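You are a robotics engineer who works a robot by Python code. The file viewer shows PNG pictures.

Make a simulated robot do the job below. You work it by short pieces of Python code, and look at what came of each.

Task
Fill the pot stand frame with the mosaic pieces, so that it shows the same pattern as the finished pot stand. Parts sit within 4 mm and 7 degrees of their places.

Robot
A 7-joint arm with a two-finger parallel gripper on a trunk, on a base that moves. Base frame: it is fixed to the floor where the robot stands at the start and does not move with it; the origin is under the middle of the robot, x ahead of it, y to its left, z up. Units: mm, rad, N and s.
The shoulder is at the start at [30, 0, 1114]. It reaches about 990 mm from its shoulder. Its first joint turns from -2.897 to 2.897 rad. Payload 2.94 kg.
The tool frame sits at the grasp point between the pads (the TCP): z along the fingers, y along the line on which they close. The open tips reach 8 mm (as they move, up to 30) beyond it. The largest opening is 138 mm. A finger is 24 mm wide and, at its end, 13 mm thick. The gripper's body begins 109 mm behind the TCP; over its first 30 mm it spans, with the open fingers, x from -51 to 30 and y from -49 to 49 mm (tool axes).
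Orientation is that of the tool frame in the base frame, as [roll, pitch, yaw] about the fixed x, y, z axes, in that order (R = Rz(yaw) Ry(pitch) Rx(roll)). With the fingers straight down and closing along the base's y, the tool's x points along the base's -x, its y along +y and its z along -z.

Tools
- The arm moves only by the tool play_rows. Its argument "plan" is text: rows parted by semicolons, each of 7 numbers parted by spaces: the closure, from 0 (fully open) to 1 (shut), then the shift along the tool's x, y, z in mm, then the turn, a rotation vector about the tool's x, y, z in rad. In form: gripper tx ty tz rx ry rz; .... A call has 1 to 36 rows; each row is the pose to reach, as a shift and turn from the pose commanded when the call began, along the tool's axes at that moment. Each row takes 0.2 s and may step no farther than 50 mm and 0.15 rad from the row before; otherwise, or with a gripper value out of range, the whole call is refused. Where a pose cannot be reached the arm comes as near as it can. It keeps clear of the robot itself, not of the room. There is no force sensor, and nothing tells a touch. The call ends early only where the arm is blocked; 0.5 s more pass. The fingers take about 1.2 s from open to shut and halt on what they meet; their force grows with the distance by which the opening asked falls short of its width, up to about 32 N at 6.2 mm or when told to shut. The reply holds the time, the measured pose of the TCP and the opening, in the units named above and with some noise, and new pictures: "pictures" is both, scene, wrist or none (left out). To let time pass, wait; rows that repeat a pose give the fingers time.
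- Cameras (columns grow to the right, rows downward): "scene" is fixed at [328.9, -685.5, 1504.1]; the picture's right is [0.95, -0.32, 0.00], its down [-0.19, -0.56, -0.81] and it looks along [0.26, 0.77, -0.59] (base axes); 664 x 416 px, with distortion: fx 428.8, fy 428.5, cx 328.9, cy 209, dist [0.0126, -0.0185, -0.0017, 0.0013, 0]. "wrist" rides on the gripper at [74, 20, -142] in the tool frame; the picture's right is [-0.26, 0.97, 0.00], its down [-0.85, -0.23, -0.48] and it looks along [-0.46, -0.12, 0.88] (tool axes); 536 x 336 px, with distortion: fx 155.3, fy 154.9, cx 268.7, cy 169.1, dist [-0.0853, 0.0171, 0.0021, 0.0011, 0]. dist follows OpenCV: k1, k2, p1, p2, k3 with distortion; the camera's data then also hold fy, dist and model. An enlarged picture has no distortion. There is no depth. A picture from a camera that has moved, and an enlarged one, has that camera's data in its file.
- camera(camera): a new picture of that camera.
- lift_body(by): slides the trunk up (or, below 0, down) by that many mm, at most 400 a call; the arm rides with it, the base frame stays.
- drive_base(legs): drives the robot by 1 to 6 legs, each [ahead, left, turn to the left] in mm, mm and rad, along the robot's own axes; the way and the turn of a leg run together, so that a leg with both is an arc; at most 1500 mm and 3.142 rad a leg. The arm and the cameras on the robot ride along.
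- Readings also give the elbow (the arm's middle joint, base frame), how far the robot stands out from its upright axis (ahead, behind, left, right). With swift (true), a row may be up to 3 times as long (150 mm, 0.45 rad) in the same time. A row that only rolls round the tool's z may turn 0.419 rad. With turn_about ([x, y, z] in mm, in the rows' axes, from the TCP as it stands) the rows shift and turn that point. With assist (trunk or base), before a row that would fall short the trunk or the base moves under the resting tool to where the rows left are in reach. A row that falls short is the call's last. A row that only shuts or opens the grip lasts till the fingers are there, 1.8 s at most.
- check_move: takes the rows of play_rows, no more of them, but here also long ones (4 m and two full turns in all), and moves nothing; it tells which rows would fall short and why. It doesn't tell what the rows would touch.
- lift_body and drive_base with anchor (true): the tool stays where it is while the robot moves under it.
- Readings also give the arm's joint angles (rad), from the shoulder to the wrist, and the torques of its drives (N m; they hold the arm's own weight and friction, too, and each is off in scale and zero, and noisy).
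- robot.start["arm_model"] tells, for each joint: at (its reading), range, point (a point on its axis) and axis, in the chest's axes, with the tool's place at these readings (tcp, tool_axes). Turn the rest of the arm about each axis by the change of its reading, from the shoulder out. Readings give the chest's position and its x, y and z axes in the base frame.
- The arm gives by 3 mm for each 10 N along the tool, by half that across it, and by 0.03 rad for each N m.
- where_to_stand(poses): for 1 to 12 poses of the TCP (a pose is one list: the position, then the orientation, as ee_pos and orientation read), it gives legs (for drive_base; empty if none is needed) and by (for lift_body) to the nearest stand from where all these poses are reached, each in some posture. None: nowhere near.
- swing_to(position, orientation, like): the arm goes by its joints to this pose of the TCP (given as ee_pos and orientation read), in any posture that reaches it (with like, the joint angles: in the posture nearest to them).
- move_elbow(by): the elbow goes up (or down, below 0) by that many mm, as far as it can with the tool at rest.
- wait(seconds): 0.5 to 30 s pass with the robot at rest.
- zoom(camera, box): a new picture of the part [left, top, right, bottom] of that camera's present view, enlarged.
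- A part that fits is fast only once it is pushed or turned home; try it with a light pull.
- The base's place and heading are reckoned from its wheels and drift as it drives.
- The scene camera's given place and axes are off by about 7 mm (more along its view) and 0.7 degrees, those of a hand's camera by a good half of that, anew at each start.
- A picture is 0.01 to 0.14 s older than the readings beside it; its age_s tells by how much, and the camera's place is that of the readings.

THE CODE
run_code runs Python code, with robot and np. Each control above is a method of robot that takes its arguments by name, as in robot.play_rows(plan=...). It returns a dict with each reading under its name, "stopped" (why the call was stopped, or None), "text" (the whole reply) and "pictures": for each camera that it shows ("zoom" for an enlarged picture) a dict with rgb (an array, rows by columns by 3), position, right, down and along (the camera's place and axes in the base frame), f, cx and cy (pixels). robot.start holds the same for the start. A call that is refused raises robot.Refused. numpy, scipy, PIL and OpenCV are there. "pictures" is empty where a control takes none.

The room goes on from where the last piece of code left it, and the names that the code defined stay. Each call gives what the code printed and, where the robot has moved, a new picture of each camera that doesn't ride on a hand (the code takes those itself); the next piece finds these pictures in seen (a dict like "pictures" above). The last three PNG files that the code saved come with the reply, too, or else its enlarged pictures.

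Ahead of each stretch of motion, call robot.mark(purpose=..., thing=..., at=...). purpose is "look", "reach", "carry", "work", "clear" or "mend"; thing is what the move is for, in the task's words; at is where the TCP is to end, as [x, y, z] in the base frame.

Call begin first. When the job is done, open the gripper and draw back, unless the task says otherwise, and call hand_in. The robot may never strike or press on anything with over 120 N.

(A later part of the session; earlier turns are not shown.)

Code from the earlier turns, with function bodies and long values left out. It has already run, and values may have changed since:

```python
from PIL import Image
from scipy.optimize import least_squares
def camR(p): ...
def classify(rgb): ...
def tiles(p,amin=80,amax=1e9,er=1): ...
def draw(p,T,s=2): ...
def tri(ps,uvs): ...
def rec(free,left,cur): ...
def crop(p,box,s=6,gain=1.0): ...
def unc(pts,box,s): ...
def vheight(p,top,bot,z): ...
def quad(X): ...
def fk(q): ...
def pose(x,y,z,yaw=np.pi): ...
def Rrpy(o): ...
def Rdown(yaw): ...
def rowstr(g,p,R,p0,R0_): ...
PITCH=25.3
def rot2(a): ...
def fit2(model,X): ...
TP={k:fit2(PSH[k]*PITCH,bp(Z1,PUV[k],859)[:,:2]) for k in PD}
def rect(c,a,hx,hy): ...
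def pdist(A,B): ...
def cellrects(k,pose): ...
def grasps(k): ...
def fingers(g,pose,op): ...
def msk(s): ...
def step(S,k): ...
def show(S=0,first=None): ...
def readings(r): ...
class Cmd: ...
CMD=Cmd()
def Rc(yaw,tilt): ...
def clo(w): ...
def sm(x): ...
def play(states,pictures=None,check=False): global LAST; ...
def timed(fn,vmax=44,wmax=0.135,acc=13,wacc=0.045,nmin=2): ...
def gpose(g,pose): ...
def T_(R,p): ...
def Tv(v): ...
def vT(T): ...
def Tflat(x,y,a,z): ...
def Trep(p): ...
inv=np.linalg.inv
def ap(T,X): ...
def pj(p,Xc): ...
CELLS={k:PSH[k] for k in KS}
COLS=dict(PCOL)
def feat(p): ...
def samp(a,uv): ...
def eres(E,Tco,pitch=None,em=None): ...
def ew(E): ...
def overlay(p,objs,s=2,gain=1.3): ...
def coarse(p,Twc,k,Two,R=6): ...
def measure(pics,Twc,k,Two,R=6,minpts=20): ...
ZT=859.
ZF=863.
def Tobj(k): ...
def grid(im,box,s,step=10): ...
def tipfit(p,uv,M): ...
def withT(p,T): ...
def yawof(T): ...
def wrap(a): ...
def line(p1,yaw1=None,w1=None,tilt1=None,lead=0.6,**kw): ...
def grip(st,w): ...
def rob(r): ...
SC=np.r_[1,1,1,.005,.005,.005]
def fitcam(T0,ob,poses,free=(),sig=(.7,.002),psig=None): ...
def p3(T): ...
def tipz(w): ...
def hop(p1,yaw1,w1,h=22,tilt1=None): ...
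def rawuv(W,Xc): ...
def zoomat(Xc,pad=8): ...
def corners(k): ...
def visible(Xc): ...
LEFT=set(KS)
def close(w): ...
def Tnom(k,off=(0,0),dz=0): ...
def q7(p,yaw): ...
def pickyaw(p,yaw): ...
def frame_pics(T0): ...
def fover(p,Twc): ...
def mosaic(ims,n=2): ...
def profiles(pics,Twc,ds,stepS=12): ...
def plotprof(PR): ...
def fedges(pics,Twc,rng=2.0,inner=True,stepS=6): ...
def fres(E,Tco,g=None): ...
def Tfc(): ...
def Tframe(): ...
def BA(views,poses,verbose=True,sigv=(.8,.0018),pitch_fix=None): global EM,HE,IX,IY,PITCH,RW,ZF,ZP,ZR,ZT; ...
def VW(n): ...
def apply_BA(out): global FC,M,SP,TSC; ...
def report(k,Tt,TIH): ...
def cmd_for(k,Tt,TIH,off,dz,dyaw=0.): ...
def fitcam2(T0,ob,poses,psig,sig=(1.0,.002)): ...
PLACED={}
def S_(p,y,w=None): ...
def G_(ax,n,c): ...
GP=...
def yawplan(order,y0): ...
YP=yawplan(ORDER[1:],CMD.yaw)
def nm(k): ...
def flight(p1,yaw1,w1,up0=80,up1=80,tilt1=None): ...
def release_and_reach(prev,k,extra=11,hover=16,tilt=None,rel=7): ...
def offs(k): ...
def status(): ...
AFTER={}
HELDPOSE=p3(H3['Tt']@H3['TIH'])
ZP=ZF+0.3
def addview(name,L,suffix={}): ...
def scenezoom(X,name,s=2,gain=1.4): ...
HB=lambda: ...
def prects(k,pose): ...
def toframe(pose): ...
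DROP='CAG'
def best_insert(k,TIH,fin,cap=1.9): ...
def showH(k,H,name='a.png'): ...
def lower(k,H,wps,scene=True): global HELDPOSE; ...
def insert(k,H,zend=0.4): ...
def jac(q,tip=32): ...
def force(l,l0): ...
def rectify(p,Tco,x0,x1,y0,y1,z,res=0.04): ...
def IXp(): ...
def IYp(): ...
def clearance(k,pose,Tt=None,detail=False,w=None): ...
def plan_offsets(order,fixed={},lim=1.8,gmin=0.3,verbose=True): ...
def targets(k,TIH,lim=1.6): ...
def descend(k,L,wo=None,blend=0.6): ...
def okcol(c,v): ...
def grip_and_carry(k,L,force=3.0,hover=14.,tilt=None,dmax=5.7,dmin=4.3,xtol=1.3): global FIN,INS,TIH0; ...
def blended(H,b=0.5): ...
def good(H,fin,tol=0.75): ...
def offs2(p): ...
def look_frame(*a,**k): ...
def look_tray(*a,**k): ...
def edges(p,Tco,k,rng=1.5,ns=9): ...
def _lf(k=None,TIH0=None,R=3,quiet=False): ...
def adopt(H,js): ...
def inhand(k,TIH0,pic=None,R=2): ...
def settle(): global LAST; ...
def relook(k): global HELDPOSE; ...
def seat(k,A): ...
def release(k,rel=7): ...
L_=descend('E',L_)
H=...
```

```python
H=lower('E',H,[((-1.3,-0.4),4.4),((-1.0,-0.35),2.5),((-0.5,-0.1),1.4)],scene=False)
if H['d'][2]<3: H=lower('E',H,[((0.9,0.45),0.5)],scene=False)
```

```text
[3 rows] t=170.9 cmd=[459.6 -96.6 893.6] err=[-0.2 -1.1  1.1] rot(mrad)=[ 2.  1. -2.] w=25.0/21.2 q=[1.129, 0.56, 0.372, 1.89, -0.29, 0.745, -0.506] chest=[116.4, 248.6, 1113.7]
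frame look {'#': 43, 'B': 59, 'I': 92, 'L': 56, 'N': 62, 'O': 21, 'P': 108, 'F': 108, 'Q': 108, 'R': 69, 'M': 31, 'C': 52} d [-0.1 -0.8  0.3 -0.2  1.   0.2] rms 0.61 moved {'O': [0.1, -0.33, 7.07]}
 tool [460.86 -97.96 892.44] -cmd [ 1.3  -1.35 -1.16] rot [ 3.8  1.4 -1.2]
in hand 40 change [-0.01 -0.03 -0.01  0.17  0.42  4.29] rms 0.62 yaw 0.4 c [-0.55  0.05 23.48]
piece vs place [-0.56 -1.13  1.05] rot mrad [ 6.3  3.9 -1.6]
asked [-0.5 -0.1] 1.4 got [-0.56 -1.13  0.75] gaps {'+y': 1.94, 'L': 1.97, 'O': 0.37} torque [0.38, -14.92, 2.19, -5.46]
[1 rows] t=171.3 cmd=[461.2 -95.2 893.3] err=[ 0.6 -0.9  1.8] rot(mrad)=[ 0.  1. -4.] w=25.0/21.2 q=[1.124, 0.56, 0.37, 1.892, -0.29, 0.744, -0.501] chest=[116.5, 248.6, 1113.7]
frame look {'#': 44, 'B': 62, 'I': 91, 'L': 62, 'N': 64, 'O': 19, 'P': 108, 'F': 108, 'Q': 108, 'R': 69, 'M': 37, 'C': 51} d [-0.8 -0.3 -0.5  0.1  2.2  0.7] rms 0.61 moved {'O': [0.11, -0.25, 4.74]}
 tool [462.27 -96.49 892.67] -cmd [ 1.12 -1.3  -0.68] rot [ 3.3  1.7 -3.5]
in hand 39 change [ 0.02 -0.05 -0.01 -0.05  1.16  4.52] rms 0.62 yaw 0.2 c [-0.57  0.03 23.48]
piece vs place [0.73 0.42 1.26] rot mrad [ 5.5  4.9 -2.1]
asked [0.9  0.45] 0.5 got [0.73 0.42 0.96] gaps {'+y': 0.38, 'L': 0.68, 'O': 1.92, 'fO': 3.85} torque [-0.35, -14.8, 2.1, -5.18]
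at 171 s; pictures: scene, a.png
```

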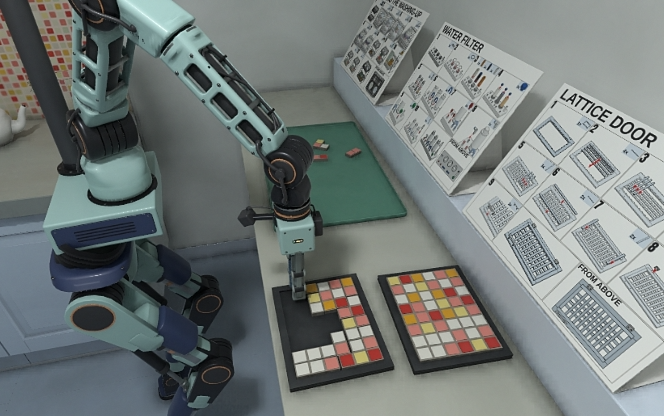

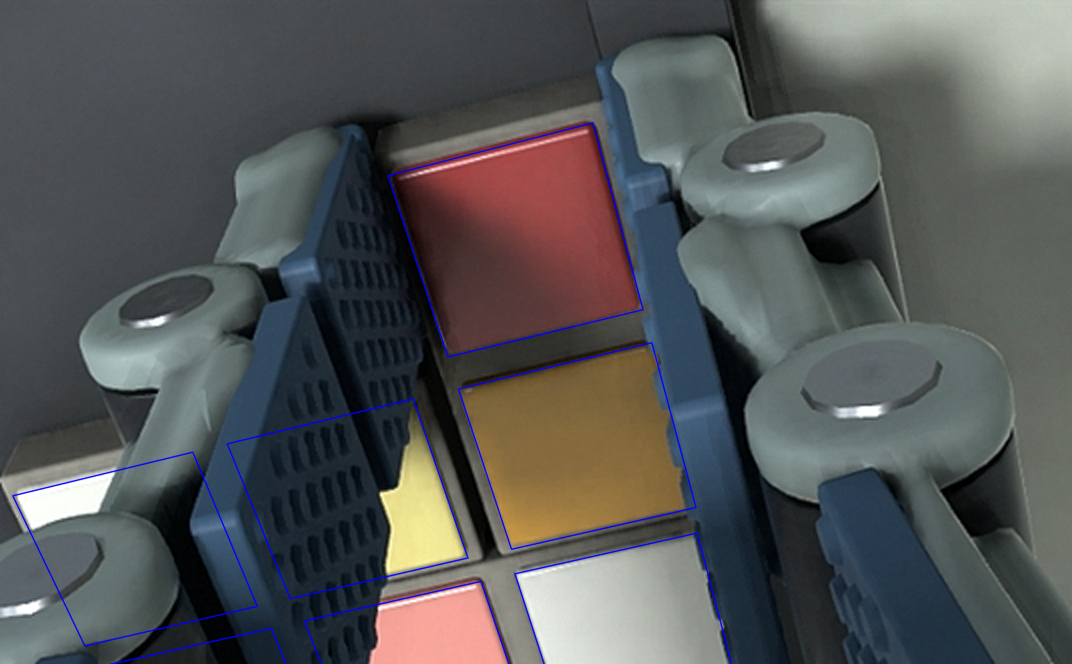

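```python
OFFS=np.array([0.7,-0.7,-1.2])
L_=release_and_reach('E','D')
L_=descend('D',L_)
```

```text
[1 rows] t=171.9 cmd=[461.2 -95.2 893.3] err=[ 0.6 -0.9  1.8] rot(mrad)=[ 0.  1. -4.] w=30.5/31.2 q=[1.124, 0.56, 0.37, 1.892, -0.29, 0.744, -0.501] chest=[116.4, 248.6, 1113.7]
released E shift [-0.07  0.05 -0.41]
placed {'B': [-0.21, 0.58, -0.05], 'I': [-0.09, 0.62, -0.09], 'L': [0.39, -0.31, -0.07], 'N': [0.35, -0.54, 0.1], 'O': [0.83, -0.58, -0.41], 'P': [-0.64, -0.01, 0.0], 'F': [-0.58, 0.0, -0.66], 'Q': [0.95, -0.58, 0.08], 'R': [-1.28, -1.11, 0.59], 'M': [0.71, -0.67, 0.26], 'C': [-0.69, -0.29, -0.74], 'E': [0.65, 0.45, -0.14]}
[21 rows] t=176.4 cmd=[694.8 509.2 908. ] err=[ 0.5 -1.4 -0.6] rot(mrad)=[-4.  4. -1.] w=60.0/60.4 q=[-0.215, 0.871, 0.389, 1.272, -0.339, 1.066, 1.302] chest=[116.4, 248.6, 1113.9]
tray look {'D': 108, 'G': 66, 'J': 55, 'K': 44} d [ 0.5 -0.1  0.2  0.3 -1.3  0.7] rms 0.61 moved [ 0.133  0.471 -0.003]
 tool [695.46 506.83 905.25] -cmd [ 0.69 -2.38 -2.8 ] rot [-2.5  4.1 -1.3]
grip centre in tool [[ 1.17  1.98 41.48]]
[4 rows] t=177.4 cmd=[695.  510.4 888.5] err=[-0.3  1.6  1.1] rot(mrad)=[-2.  3.  2.] w=60.0/60.4 q=[-0.225, 0.897, 0.38, 1.278, -0.344, 1.033, 1.309] chest=[116.4, 248.6, 1113.9]
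tray look {'D': 108, 'G': 61, 'J': 48} d [ 0.3 -0.8  0.4 -0.6 -2.4 -1. ] rms 0.62 moved [ 0.236 -0.047 -0.   ]
 tool [695.5  509.75 887.52] -cmd [ 0.5  -0.7  -1.02] rot [-0.8  4.4  0.5]
grip centre in tool [-0.8  -0.35 23.75] depth 4.08
at 177 s; pictures: scene, a.png, b.png
```

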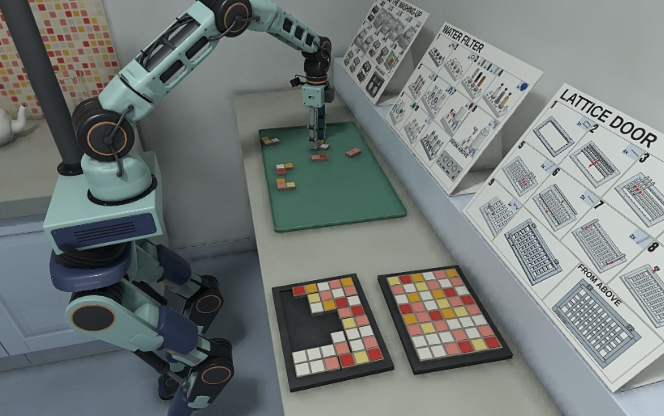

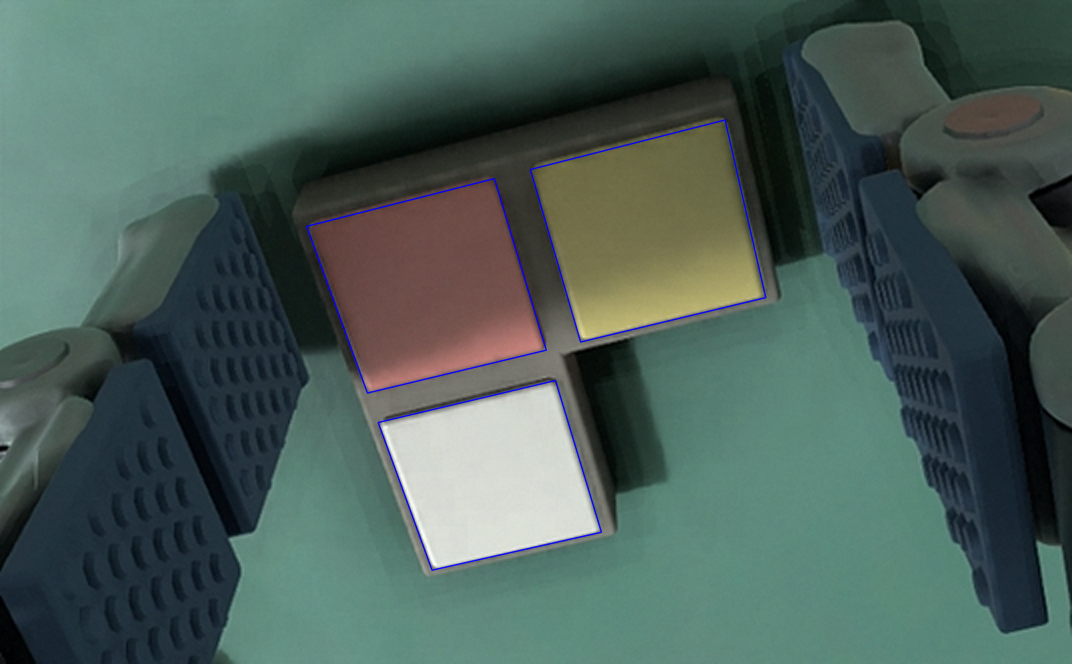

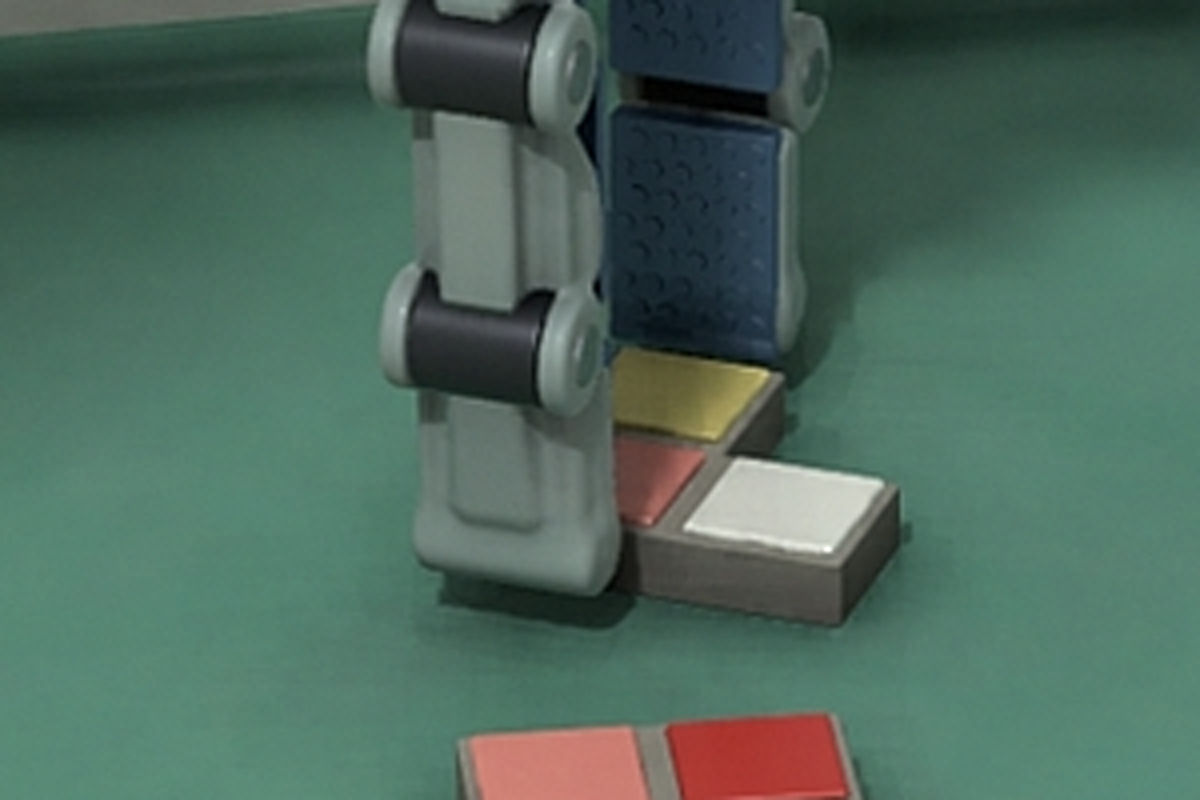

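```python
OFFS2=np.array([1.3,-0.7,-0.8])
H=grip_and_carry('D',L_,hover=14.5)
if H: H=lower('D',blended(H),[((-1.0,-1.6),12.5),((-1.0,-1.6),9),((-0.4,-1.5),6.7),((0.2,-1.3),5.7)],scene=False)
```

```text
[1 rows] t=178.0 cmd=[695.2 510.  887.9] err=[0.2 0.6 0.6] rot(mrad)=[-2.  3.  2.] w=53.9/54.4 q=[-0.225, 0.899, 0.379, 1.278, -0.346, 1.031, 1.309] chest=[116.4, 248.6, 1113.9]
[1 rows] t=178.8 cmd=[695.2 510.  887.9] err=[0.2 0.5 0.7] rot(mrad)=[-2.  3.  2.] w=49.5/46.4 q=[-0.225, 0.899, 0.379, 1.279, -0.346, 1.031, 1.309] chest=[116.4, 248.6, 1113.9]
tray look {'D': 106, 'G': 61, 'J': 51} d [ 0.4 -1.  -0.2  0.5 -2.5  0.1] rms 0.64 moved [0.169 0.285 0.   ]
 tool [695.32 509.72 886.51] -cmd [ 0.07 -0.27 -1.36] rot [-0.8  4.1  0.6]
gripped: centre [-0.87  0.11 22.75] depth 5.08 width 49.5
x {'D': 1.25, 'J': 1.34, 'H': 0.74, 'A': 0.95, 'G': 1.09}
y {'K': 1.73, 'A': 1.06, 'G': 1.8}
final [-0.    0.75] {'-x': 0.85, '+y': 0.1, 'O': 1.85, 'E': 0.71} insert [-0.11 -1.87] {'-x': 0.74, '+y': 2.72, 'O': 1.94, 'E': 1.74}
[21 rows] t=183.3 cmd=[ 433.4 -108.2  906.2] err=[ 0.2 -0.6  0.6] rot(mrad)=[-4.  3. -4.] w=49.5/46.4 q=[1.187, 0.517, 0.368, 1.918, -0.271, 0.754, -0.576] chest=[116.4, 248.5, 1113.7]
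frame look {'#': 47, 'B': 54, 'I': 95, 'L': 108, 'O': 56, 'P': 108, 'F': 108, 'Q': 57, 'R': 22, 'M': 53, 'C': 91, 'E': 48} d [ 0.5  0.7  0.  -0.4  0.7 -0.1] rms 0.56 moved {}
 tool [ 434.88 -109.11  905.02] -cmd [ 1.45 -0.87 -1.18] rot [-0.8  2.9 -2.5]
in hand 108 change [-0.05 -0.01  0.03  3.68 -0.33  5.91] rms 0.78 yaw -3.9 c [-0.87  0.16 22.72]
piece vs place [ 0.05 -1.88 14.48] rot mrad [ 1.7 -3.6  3.4]
[4 rows] t=184.3 cmd=[ 433.7 -107.7  897.5] err=[ 0.1 -1.3  1.2] rot(mrad)=[-5.  5. -1.] w=49.5/46.4 q=[1.182, 0.531, 0.361, 1.923, -0.278, 0.737, -0.569] chest=[116.4, 248.6, 1113.7]
frame look {'#': 49, 'B': 54, 'I': 91, 'L': 108, 'O': 62, 'P': 108, 'F': 108, 'Q': 57, 'R': 22, 'M': 51, 'C': 90, 'E': 63} d [-0.8  0.2  0.4 -2.1  0.5  0. ] rms 0.54 moved {}
 tool [ 433.84 -108.59  896.49] -cmd [ 0.11 -0.87 -1.04] rot [-1.1  3.4  0.2]
in hand 108 change [-0.05 -0.01  0.03  3.12 -0.4   5.89] rms 0.75 yaw -3.9 c [-0.86  0.16 22.72]
piece vs place [-1.05 -1.48  5.94] rot mrad [ 1.3 -2.6  2.6]
asked [ 0.2 -1.3] 5.7 got [-1.05 -1.48  5.64] gaps {'-x': -0.28, '+y': 2.32, 'O': 2.83, 'E': 2.7} torque [-0.24, -14.21, 1.62, -5.92]
at 184 s; pictures: scene, a.png
```

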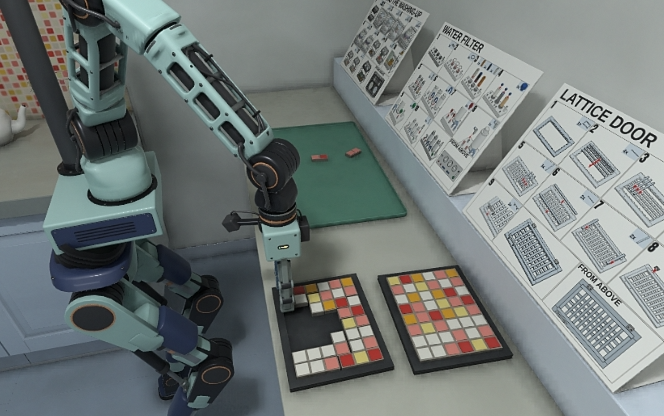

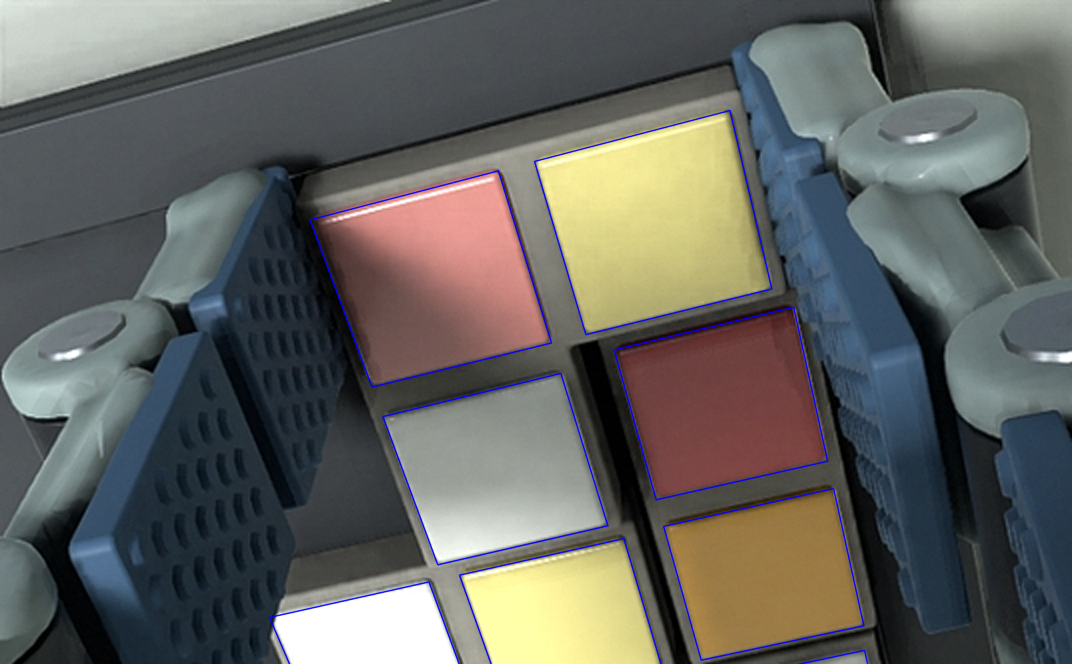

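```python
H=lower('D',H,[((0.3,-1.2),5.2),((0.4,-1.0),3.4),((0.3,-0.5),2.0),((0.1,0.0),1.3)],scene=False)
if H['d'][2]<3 and not(abs(H['d'][0])<0.8 and H['d'][1]>0.2 and H['d'][2]<1.4): H=lower('D',H,[((0.0,0.6),0.5)],scene=False)
```

```text
[4 rows] t=185.4 cmd=[ 435.  -106.3  893.2] err=[-0.4 -0.5  1.4] rot(mrad)=[-5.  3.  2.] w=49.5/46.4 q=[1.175, 0.538, 0.356, 1.929, -0.281, 0.724, -0.562] chest=[116.5, 248.5, 1113.7]
frame look {'#': 46, 'B': 54, 'I': 90, 'L': 108, 'O': 70, 'P': 108, 'F': 108, 'Q': 56, 'R': 27, 'M': 46, 'C': 90, 'E': 72} d [ 0.5 -0.4 -0.2  0.3  1.4 -0.2] rms 0.56 moved {'M': [-0.02, -0.26, 2.51]}
 tool [ 435.16 -107.1   892.24] -cmd [ 0.14 -0.78 -0.96] rot [-0.8  3.3  1.5]
in hand 102 change [-0.03 -0.02  0.02  4.29 -0.72  4.67] rms 0.61 yaw -2.6 c [-0.86  0.14 22.72]
piece vs place [0.12 0.08 1.7 ] rot mrad [ 1.3 -3.7  0.1]
asked [0.1 0. ] 1.3 got [0.12 0.08 1.4 ] gaps {'-x': 0.97, '+y': 0.77, 'O': 1.72, 'E': 1.37} torque [-0.25, -13.96, 1.75, -5.84]
[1 rows] t=185.8 cmd=[ 435.  -105.8  892.3] err=[-0.7 -0.3  1.1] rot(mrad)=[-5.  3.  2.] w=49.5/46.4 q=[1.173, 0.539, 0.356, 1.93, -0.283, 0.719, -0.559] chest=[116.4, 248.5, 1113.7]
frame look {'#': 23, 'B': 54, 'I': 90, 'L': 106, 'O': 68, 'P': 108, 'F': 108, 'Q': 60, 'R': 28, 'M': 47, 'C': 90, 'E': 72} d [-0.5 -1.1 -0.1 -2.5  0.6  0.1] rms 0.55 moved {}
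 tool [ 435.43 -106.54  891.01] -cmd [ 0.47 -0.74 -1.29] rot [-2.5  2.7  1.9]
in hand 103 change [-0.02 -0.01  0.02  4.21 -0.85  3.5 ] rms 0.6 yaw -1.5 c [-0.87  0.12 22.73]
piece vs place [0.35 0.6  0.47] rot mrad [-0.4 -4.4 -0.7]
asked [0.  0.6] 0.5 got [0.35 0.6  0.17] gaps {'-x': 1.18, '+y': 0.23, 'O': 1.51, 'E': 0.88} torque [-0.48, -14.28, 1.88, -5.09]
at 186 s; pictures: scene, a.png
```

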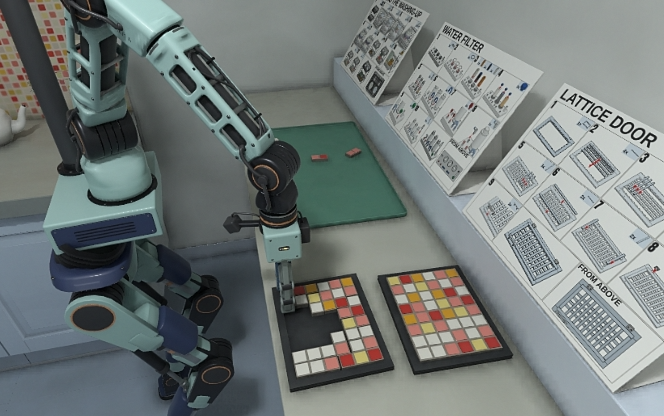

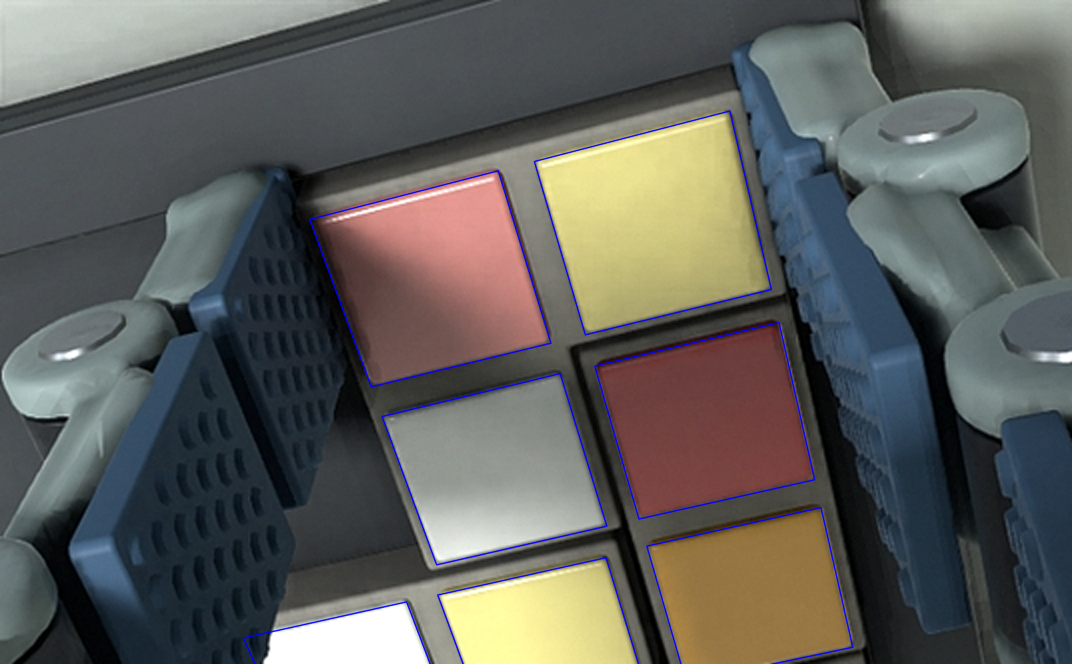

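```python
L_=release_and_reach('D','J',extra=12)
L_=descend('J',L_)
```

```text
[1 rows] t=186.6 cmd=[ 435.  -105.8  892.3] err=[-0.6 -0.3  1.1] rot(mrad)=[ 5. -0.  2.] w=56.4/56.4 q=[1.18, 0.543, 0.36, 1.925, -0.274, 0.726, -0.571] chest=[116.4, 248.6, 1113.7]
released D shift [-0.15 -0.02 -0.66]
placed {'B': [-0.21, 0.58, -0.05], 'I': [-0.09, 0.62, -0.09], 'L': [0.39, -0.31, -0.07], 'N': [0.35, -0.54, 0.1], 'O': [0.83, -0.58, -0.41], 'P': [-0.64, -0.01, 0.0], 'F': [-0.58, 0.0, -0.66], 'Q': [0.95, -0.58, 0.08], 'R': [-1.28, -1.11, 0.59], 'M': [0.71, -0.67, 0.26], 'C': [-0.69, -0.29, -0.74], 'E': [0.65, 0.45, -0.14], 'D': [0.19, 0.56, -0.08]}
[18 rows] t=190.6 cmd=[541.6 375.1 909.1] err=[1.  0.1 1.2] rot(mrad)=[-4. -0. -5.] w=36.0/36.2 q=[0.031, 0.424, 0.401, 2.068, -0.262, 0.696, 2.21] chest=[116.7, 250.0, 1114.5]
tray look {'J': 87, 'H': 72, 'K': 80} d [-0.  -0.8  0.2  0.   0.5  1.4] rms 0.46 moved [ 0.074 -0.049 -0.002]
 tool [543.2  373.73 907.63] -cmd [ 1.55 -1.42 -1.49] rot [-3.2 -3.5 -3.4]
grip centre in tool [[ 0.71 -1.02 43.86]]
[4 rows] t=191.8 cmd=[541.3 375.5 888.1] err=[ 1.7 -0.5  0.5] rot(mrad)=[-4. -0. -5.] w=36.0/36.2 q=[0.009, 0.468, 0.375, 2.08, -0.288, 0.641, 2.231] chest=[116.8, 250.0, 1114.5]
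tray look {'J': 76, 'H': 72, 'K': 83} d [ 0.1 -0.3 -0.1 -0.8  0.5  0.9] rms 0.43 moved [-0.005  0.217 -0.003]
 tool [542.49 373.65 886.03] -cmd [ 1.22 -1.82 -2.05] rot [-5.1 -3.  -5.3]
grip centre in tool [ 1.06 -0.26 22.26] depth 5.64
at 192 s; pictures: scene, a.png, b.png
```

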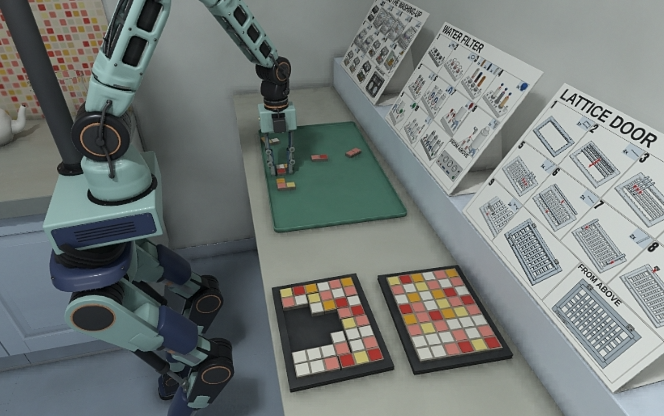

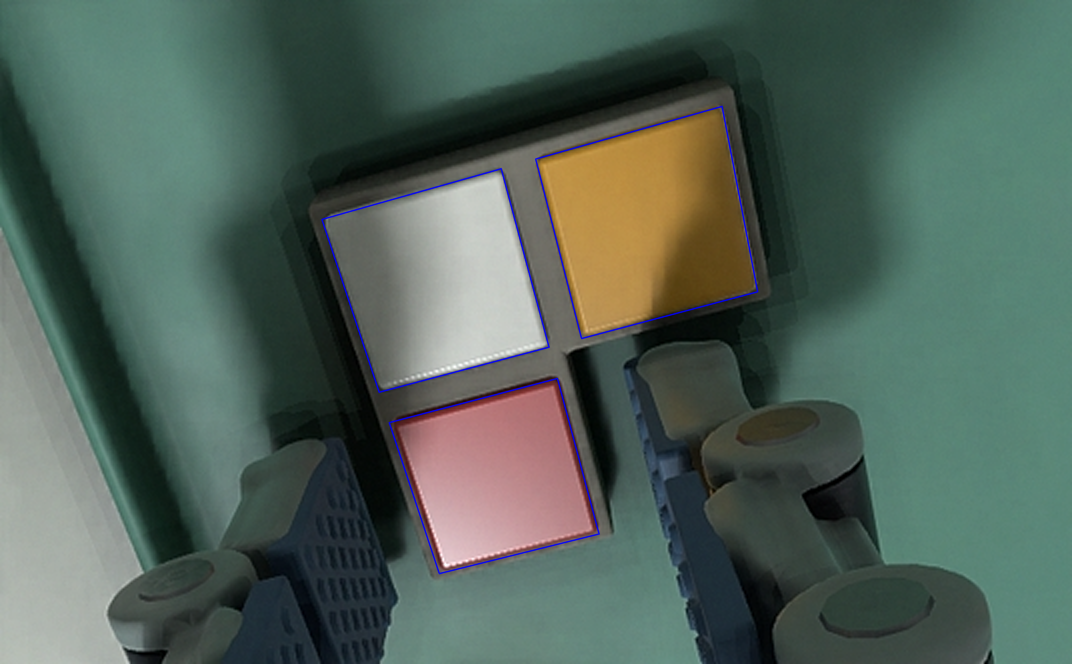

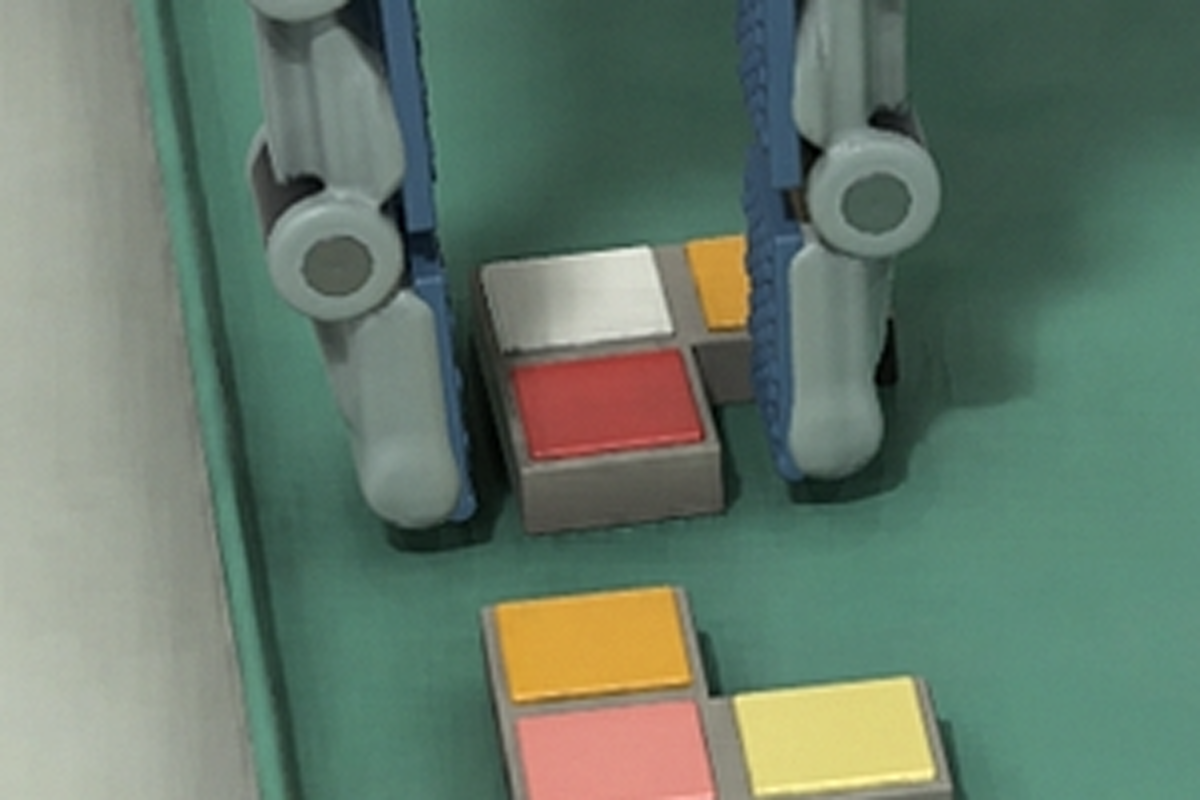

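```python
OFFS2=np.array([0.7,-0.7,-0.8])
H=grip_and_carry('J',L_,hover=14.5,dmax=5.8)
if H: H=lower('J',blended(H),[((-1.0,-1.4),12.5),((-1.0,-1.4),9),((-0.3,-1.2),6.7),((0.3,-1.0),5.7)],scene=False)
```

```text
[1 rows] t=192.5 cmd=[541.3 375.5 888.1] err=[ 2.1 -0.8  1.4] rot(mrad)=[-4. -0. -5.] w=24.9/21.2 q=[0.009, 0.466, 0.375, 2.08, -0.286, 0.644, 2.231] chest=[116.7, 250.0, 1114.5]
tray look {'J': 82, 'H': 72, 'K': 72} d [-1.   0.8  0.9 -2.3 -1.1  1.7] rms 0.5 moved [0.533 0.19  0.005]
 tool [542.76 373.96 887.16] -cmd [ 1.48 -1.51 -0.93] rot [-6.4 -2.8 -5.3]
gripped: centre [ 1.    0.02 23.38] depth 4.52 width 24.9
x {'J': 1.34, 'H': 0.74, 'A': 0.95, 'G': 1.09}
y {'K': 1.64, 'A': 1.06, 'G': 1.8}
final [-0.75  1.26] {'-x': 0.1, 'O': 2.42, 'D': 0.26} insert [ 0.38 -1.22] {'-x': 1.23, 'O': 1.28, 'D': 2.75}
[19 rows] t=196.6 cmd=[ 431.9 -174.   906.8] err=[ 0.8 -0.1  1.2] rot(mrad)=[ 1. -1.  1.] w=24.9/21.2 q=[1.051, 0.6, 0.099, 1.719, -0.073, 0.827, 0.742] chest=[116.7, 250.0, 1114.0]
frame look {'#': 71, 'S': 183, 'B': 72, 'I': 107, 'L': 108, 'N': 102, 'O': 63, 'P': 44, 'F': 56, 'Q': 102, 'R': 72, 'M': 99, 'C': 91, 'E': 72, 'D': 108} d [ 0.7 -1.4 -0.3 -2.3  0.3 -0.1] rms 0.47 moved {}
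 tool [ 432.51 -174.47  906.31] -cmd [ 0.6  -0.5  -0.53] rot [ 0.4 -1.4  1. ]
in hand 83 change [ 0.07 -0.04  0.08 -0.52 -0.72  0.6 ] rms 0.49 yaw -4.0 c [ 1.07  0.07 23.3 ]
piece vs place [ 0.23 -0.8  15.29] rot mrad [7.4 1.5 1.6]
[4 rows] t=197.7 cmd=[ 431.9 -174.1  897.7] err=[-0.5 -0.2  1.4] rot(mrad)=[ 1. -3.  3.] w=24.9/21.2 q=[1.049, 0.614, 0.096, 1.726, -0.075, 0.805, 0.742] chest=[116.8, 250.0, 1114.0]
frame look {'#': 68, 'S': 165, 'B': 72, 'I': 108, 'L': 108, 'N': 101, 'O': 72, 'P': 56, 'F': 58, 'Q': 106, 'R': 72, 'M': 96, 'C': 90, 'E': 72, 'D': 108} d [ 0.4 -0.4  0.4 -0.7 -1.5  0.4] rms 0.49 moved {'P': [-0.03, -0.03, 9.06]}
 tool [ 431.6  -174.46  896.85] -cmd [-0.29 -0.4  -0.85] rot [ 0.  -2.   2.1]
in hand 83 change [ 0.06 -0.04  0.05 -0.65 -0.62  0.57] rms 0.49 yaw -4.0 c [ 1.06  0.06 23.33]
piece vs place [-0.67 -0.89  5.79] rot mrad [6.9 0.8 1.1]
asked [ 0.3 -1. ] 5.7 got [-0.67 -0.89  5.49] gaps {'-x': 0.16, 'O': 2.32, 'D': 2.38} torque [-0.37, -16.27, 0.33, -5.97]
at 198 s; pictures: scene, a.png
```

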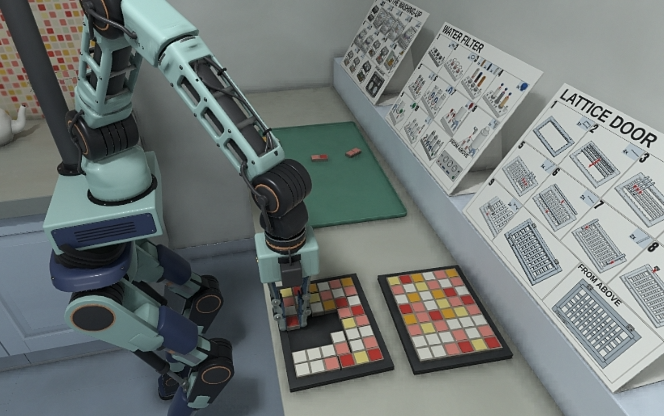

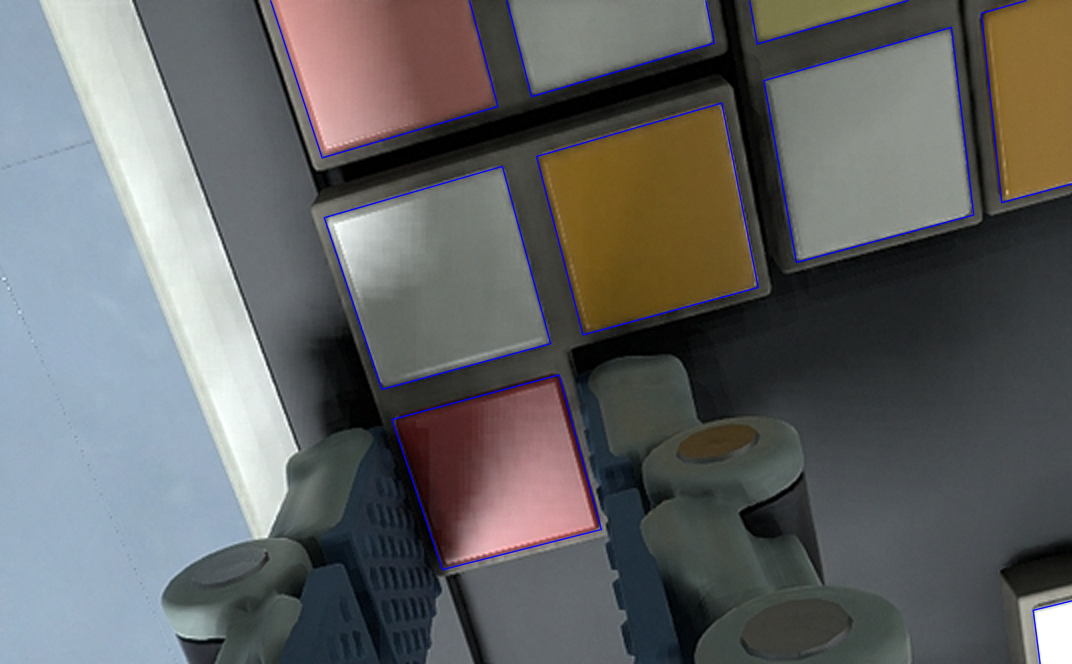

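```python
H=lower('J',H,[((0.3,-0.8),5.0),((0.4,-0.5),3.2),((0.2,0.0),1.9),((0.0,0.4),1.3)],scene=False)
if H['d'][2]<3: H=lower('J',H,[((-0.7,1.15),0.5)],scene=False)
```

```text
[4 rows] t=198.7 cmd=[ 432.6 -172.8  893.5] err=[-0.6 -1.3  1.2] rot(mrad)=[ 1. -1.  4.] w=24.9/21.2 q=[1.045, 0.621, 0.094, 1.728, -0.075, 0.798, 0.744] chest=[116.8, 250.0, 1114.0]
frame look {'#': 68, 'S': 166, 'B': 72, 'I': 106, 'L': 108, 'N': 99, 'O': 72, 'P': 61, 'F': 57, 'Q': 108, 'R': 72, 'M': 95, 'C': 90, 'E': 72, 'D': 108} d [ 0.8 -0.8  0.  -2.  -0.6  1. ] rms 0.51 moved {'P': [-0.02, -0.03, 9.17]}
 tool [ 432.8  -173.74  892.79] -cmd [ 0.16 -0.92 -0.72] rot [ 0.5 -1.7  3.3]
in hand 86 change [ 0.01 -0.05  0.01 -0.36 -0.64  0.86] rms 0.35 yaw -4.3 c [ 1.01  0.07 23.38]
piece vs place [ 0.46 -0.1   1.69] rot mrad [7.4 1.4 1.5]
asked [0.  0.4] 1.3 got [ 0.46 -0.1   1.39] gaps {'-x': 1.28, 'O': 1.2, 'D': 1.58} torque [0.06, -16.47, 0.62, -6.01]
[1 rows] t=199.2 cmd=[ 431.6 -171.5  892.6] err=[0.6 0.1 0.1] rot(mrad)=[-3. -0. -4.] w=24.9/21.2 q=[1.059, 0.621, 0.113, 1.733, -0.093, 0.792, 0.766] chest=[115.0, 249.0, 1112.8]
frame look {'#': 69, 'S': 166, 'B': 72, 'I': 107, 'L': 108, 'N': 102, 'O': 72, 'P': 63, 'F': 58, 'Q': 108, 'R': 72, 'M': 97, 'C': 92, 'E': 72, 'D': 108} d [ 0.1 -0.3 -0.3 -1.5 -1.4  0.6] rms 0.51 moved {'P': [-0.01, -0.11, 10.0]}
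 tool [ 432.1  -172.48  891.76] -cmd [ 0.53 -1.02 -0.86] rot [-0.7 -1.1 -3.6]
in hand 83 change [-0.03 -0.05 -0.03  0.1  -0.91  1.07] rms 0.35 yaw -4.5 c [ 0.97  0.07 23.41]
piece vs place [-0.19  0.95  0.59] rot mrad [ 6.4  2.3 -6.6]
asked [-0.7   1.15] 0.5 got [-0.19  0.95  0.29] gaps {'-x': 0.46, 'O': 1.89, 'D': 0.5} torque [0.32, -16.13, 1.26, -6.33]
at 199 s; pictures: scene, a.png
```

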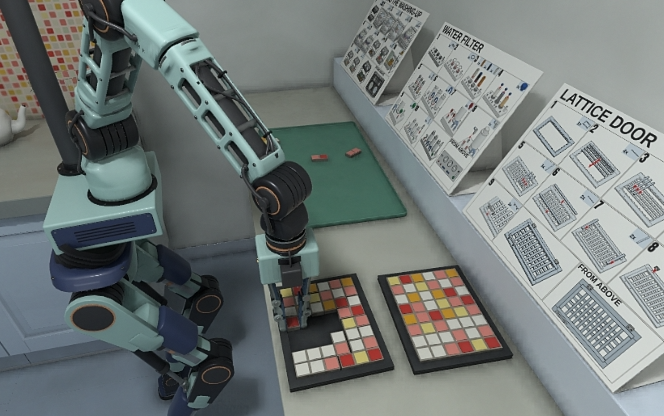

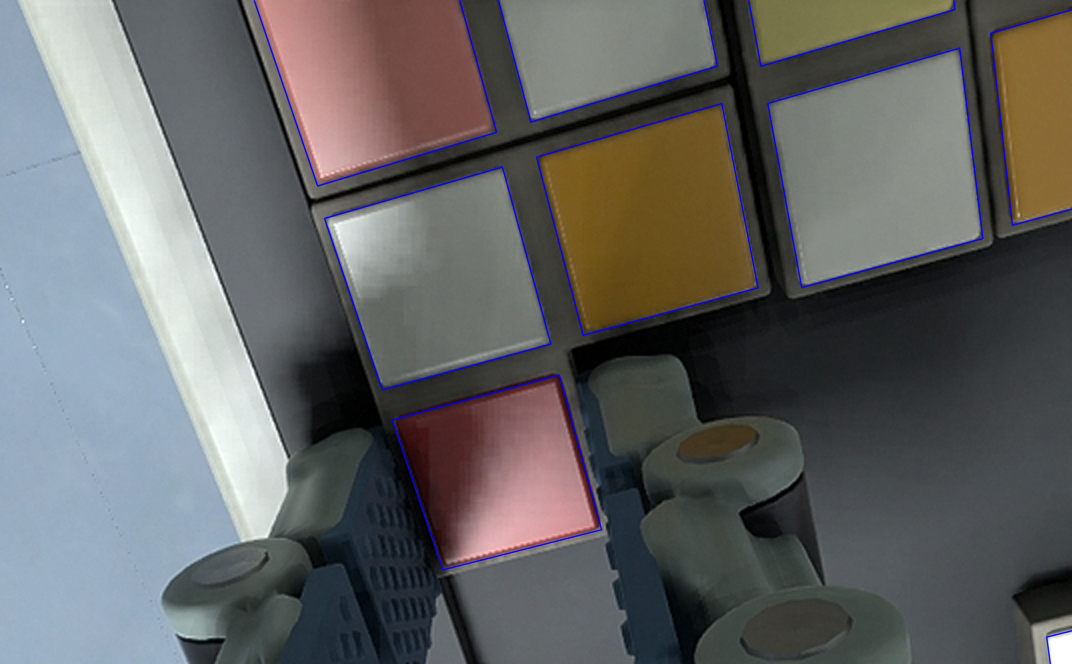

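```python
def rimclear(k,g,op):
    return min(((f[:,0]-(472.4+0.123*(f[:,1]-190)))*0.9925).min()-2 for f in fingers(g,TP[k],op))
print('K',rimclear('K',GP['K'],4.5),'A',[(c,round(rimclear('A',G_(0,2,(PITCH/2,c)),4.5),1)) for c in(2.5,4,5,6)])
OFFS=np.array([1.0,-1.1,-1.4])
L_=release_and_reach('J','K',extra=9)
print('K',rimclear('K',GP['K'],4.5))
```

```text
K 7.115963081591444 A [(2.5, np.float64(-0.9)), (4, np.float64(0.6)), (5, np.float64(1.5)), (6, np.float64(2.5))]
[1 rows] t=199.8 cmd=[ 431.6 -171.5  892.6] err=[0.8 0.2 0.1] rot(mrad)=[-1. -0. -4.] w=30.7/31.2 q=[1.059, 0.621, 0.113, 1.733, -0.091, 0.792, 0.766] chest=[115.1, 249.1, 1112.8]
released J shift [0.05 0.   0.86]
placed {'B': [-0.21, 0.58, -0.05], 'I': [-0.09, 0.62, -0.09], 'L': [0.39, -0.31, -0.07], 'N': [0.35, -0.54, 0.1], 'O': [0.83, -0.58, -0.41], 'P': [-0.64, -0.01, 0.0], 'F': [-0.58, 0.0, -0.66], 'Q': [0.95, -0.58, 0.08], 'R': [-1.28, -1.11, 0.59], 'M': [0.71, -0.67, 0.26], 'C': [-0.69, -0.29, -0.74], 'E': [0.65, 0.45, -0.14], 'D': [0.19, 0.56, -0.08], 'J': [-0.16, 0.97, -0.33]}
[17 rows] t=203.7 cmd=[536.8 301.4 908.4] err=[ 1.9  1.3 -1. ] rot(mrad)=[-0. -2. -2.] w=58.0/58.4 q=[0.185, 0.382, 0.367, 2.138, -0.222, 0.656, 2.04] chest=[115.1, 249.1, 1113.1]
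tray look {'K': 88} d [-0.  -0.5  0.8  0.9  0.1  0.1] rms 0.38 moved [-0.212 -0.056  0.001]
 tool [538.29 301.08 905.41] -cmd [ 1.51 -0.3  -3.01] rot [ 0.3 -3.5 -3.7]
grip centre in tool [[-0.97 -0.73 41.64]]
K 6.93259258509846
at 204 s; pictures: scene, a.png
```

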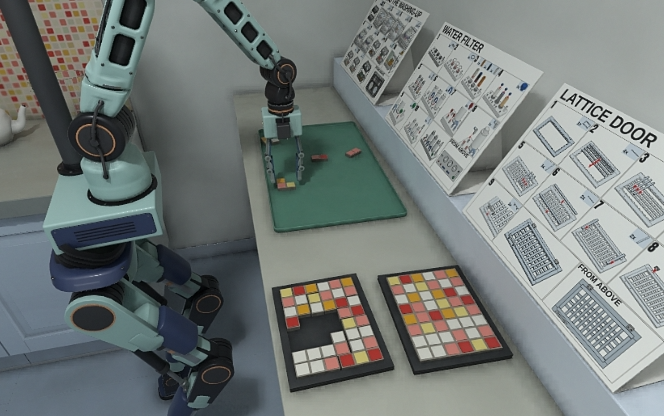

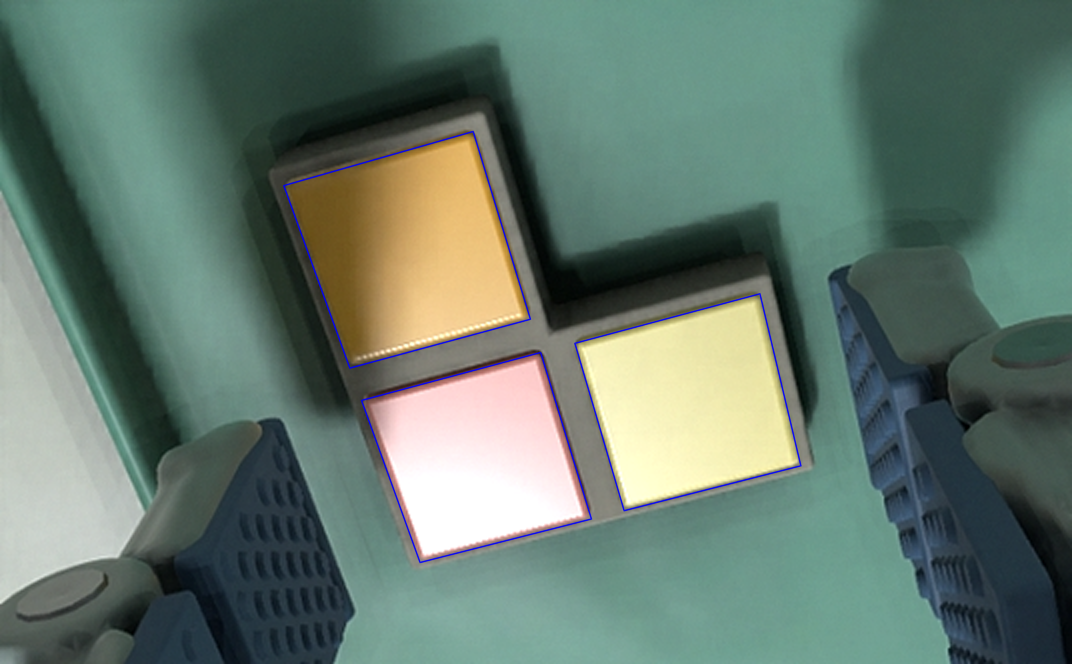

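```python
status()
for k in 'KHAG': print(k,GP[k],YP[k],TP[k],CELLS[k],COLS[k])
print(CMD.p,CMD.yaw,CMD.w, ZT,ZF,ZP,DROP,LEFT)
```

```text
placed {'B': [-0.21, 0.58, -0.05], 'I': [-0.09, 0.62, -0.09], 'L': [0.39, -0.31, -0.07], 'N': [0.35, -0.54, 0.1], 'O': [0.83, -0.58, -0.41], 'P': [-0.64, -0.01, 0.0], 'F': [-0.58, 0.0, -0.66], 'Q': [0.95, -0.58, 0.08], 'R': [-1.28, -1.11, 0.59], 'M': [0.71, -0.67, 0.26], 'C': [-0.69, -0.29, -0.74], 'E': [0.65, 0.45, -0.14], 'D': [0.19, 0.56, -0.08], 'J': [-0.16, 0.97, -0.33]}
K {'ax': 1, 'n': 2, 'w': np.float64(49.37734250301998), 'c': array([22.67241421, 12.58620711])} (np.float64(1.4369806968131371), np.float64(1.4811455794455668)) [528.0876612  324.3588507   -1.70283627] [[0. 0.]
 [1. 0.]
 [1. 1.]] OPY
H {'ax': 1, 'n': 1, 'w': np.float64(24.18867125150999), 'c': array([27.67241421,  0.        ])} (np.float64(2.9449861997952853), np.float64(4.62273823303536)) [660.26000849 422.04788013  -0.1934218 ] [[0. 0.]
 [1. 0.]] PR
A {'ax': 0, 'n': 1, 'w': np.float64(24.18867125150999), 'c': array([25.17241421, 27.67241421])} (np.float64(3.2844355904035396), np.float64(-0.08965074734932887)) [540.27274229 593.83480552  -1.42662618] [[0. 0.]
 [1. 0.]
 [1. 1.]] OYW
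G {'ax': 1, 'n': 1, 'w': np.float64(24.18867125150999), 'c': array([12.58620711,  0.        ])} (np.float64(3.6018341108422938), np.float64(4.62273823303536)) [771.85387481 411.80512523   0.46112355] [[0. 0.]
 [1. 0.]] PP
[536.77699313 301.37710872 908.41613613] 1.4381818101623889 58.37734250301998 863.7661098231953 867.8532871440723 868.1552702759155 CAG {'A', 'H', 'G', 'K'}
at 204 s; pictures: none, as the robot has not moved
```

View /tmp/a.png

```text
The path /tmp/a.png does not exist. Please provide a valid path.
```

```python
L_=descend('K',L_)
```

```text
[4 rows] t=204.7 cmd=[536.3 301.  888.7] err=[0.6 0.  0.3] rot(mrad)=[0. 1. 3.] w=58.0/58.4 q=[0.168, 0.422, 0.346, 2.152, -0.248, 0.604, 2.053] chest=[115.1, 249.1, 1113.1]
tray look {'K': 73} d [ 0.  -0.3  0.5  0.5  0.1  0.1] rms 0.36 moved [-0.84   0.252 -0.   ]
 tool [536.22 300.66 886.36] -cmd [-0.05 -0.34 -2.38] rot [-0.8 -2.2  0.9]
grip centre in tool [-0.11  0.48 22.6 ] depth 5.23
at 205 s; pictures: scene, a.png, b.png
```

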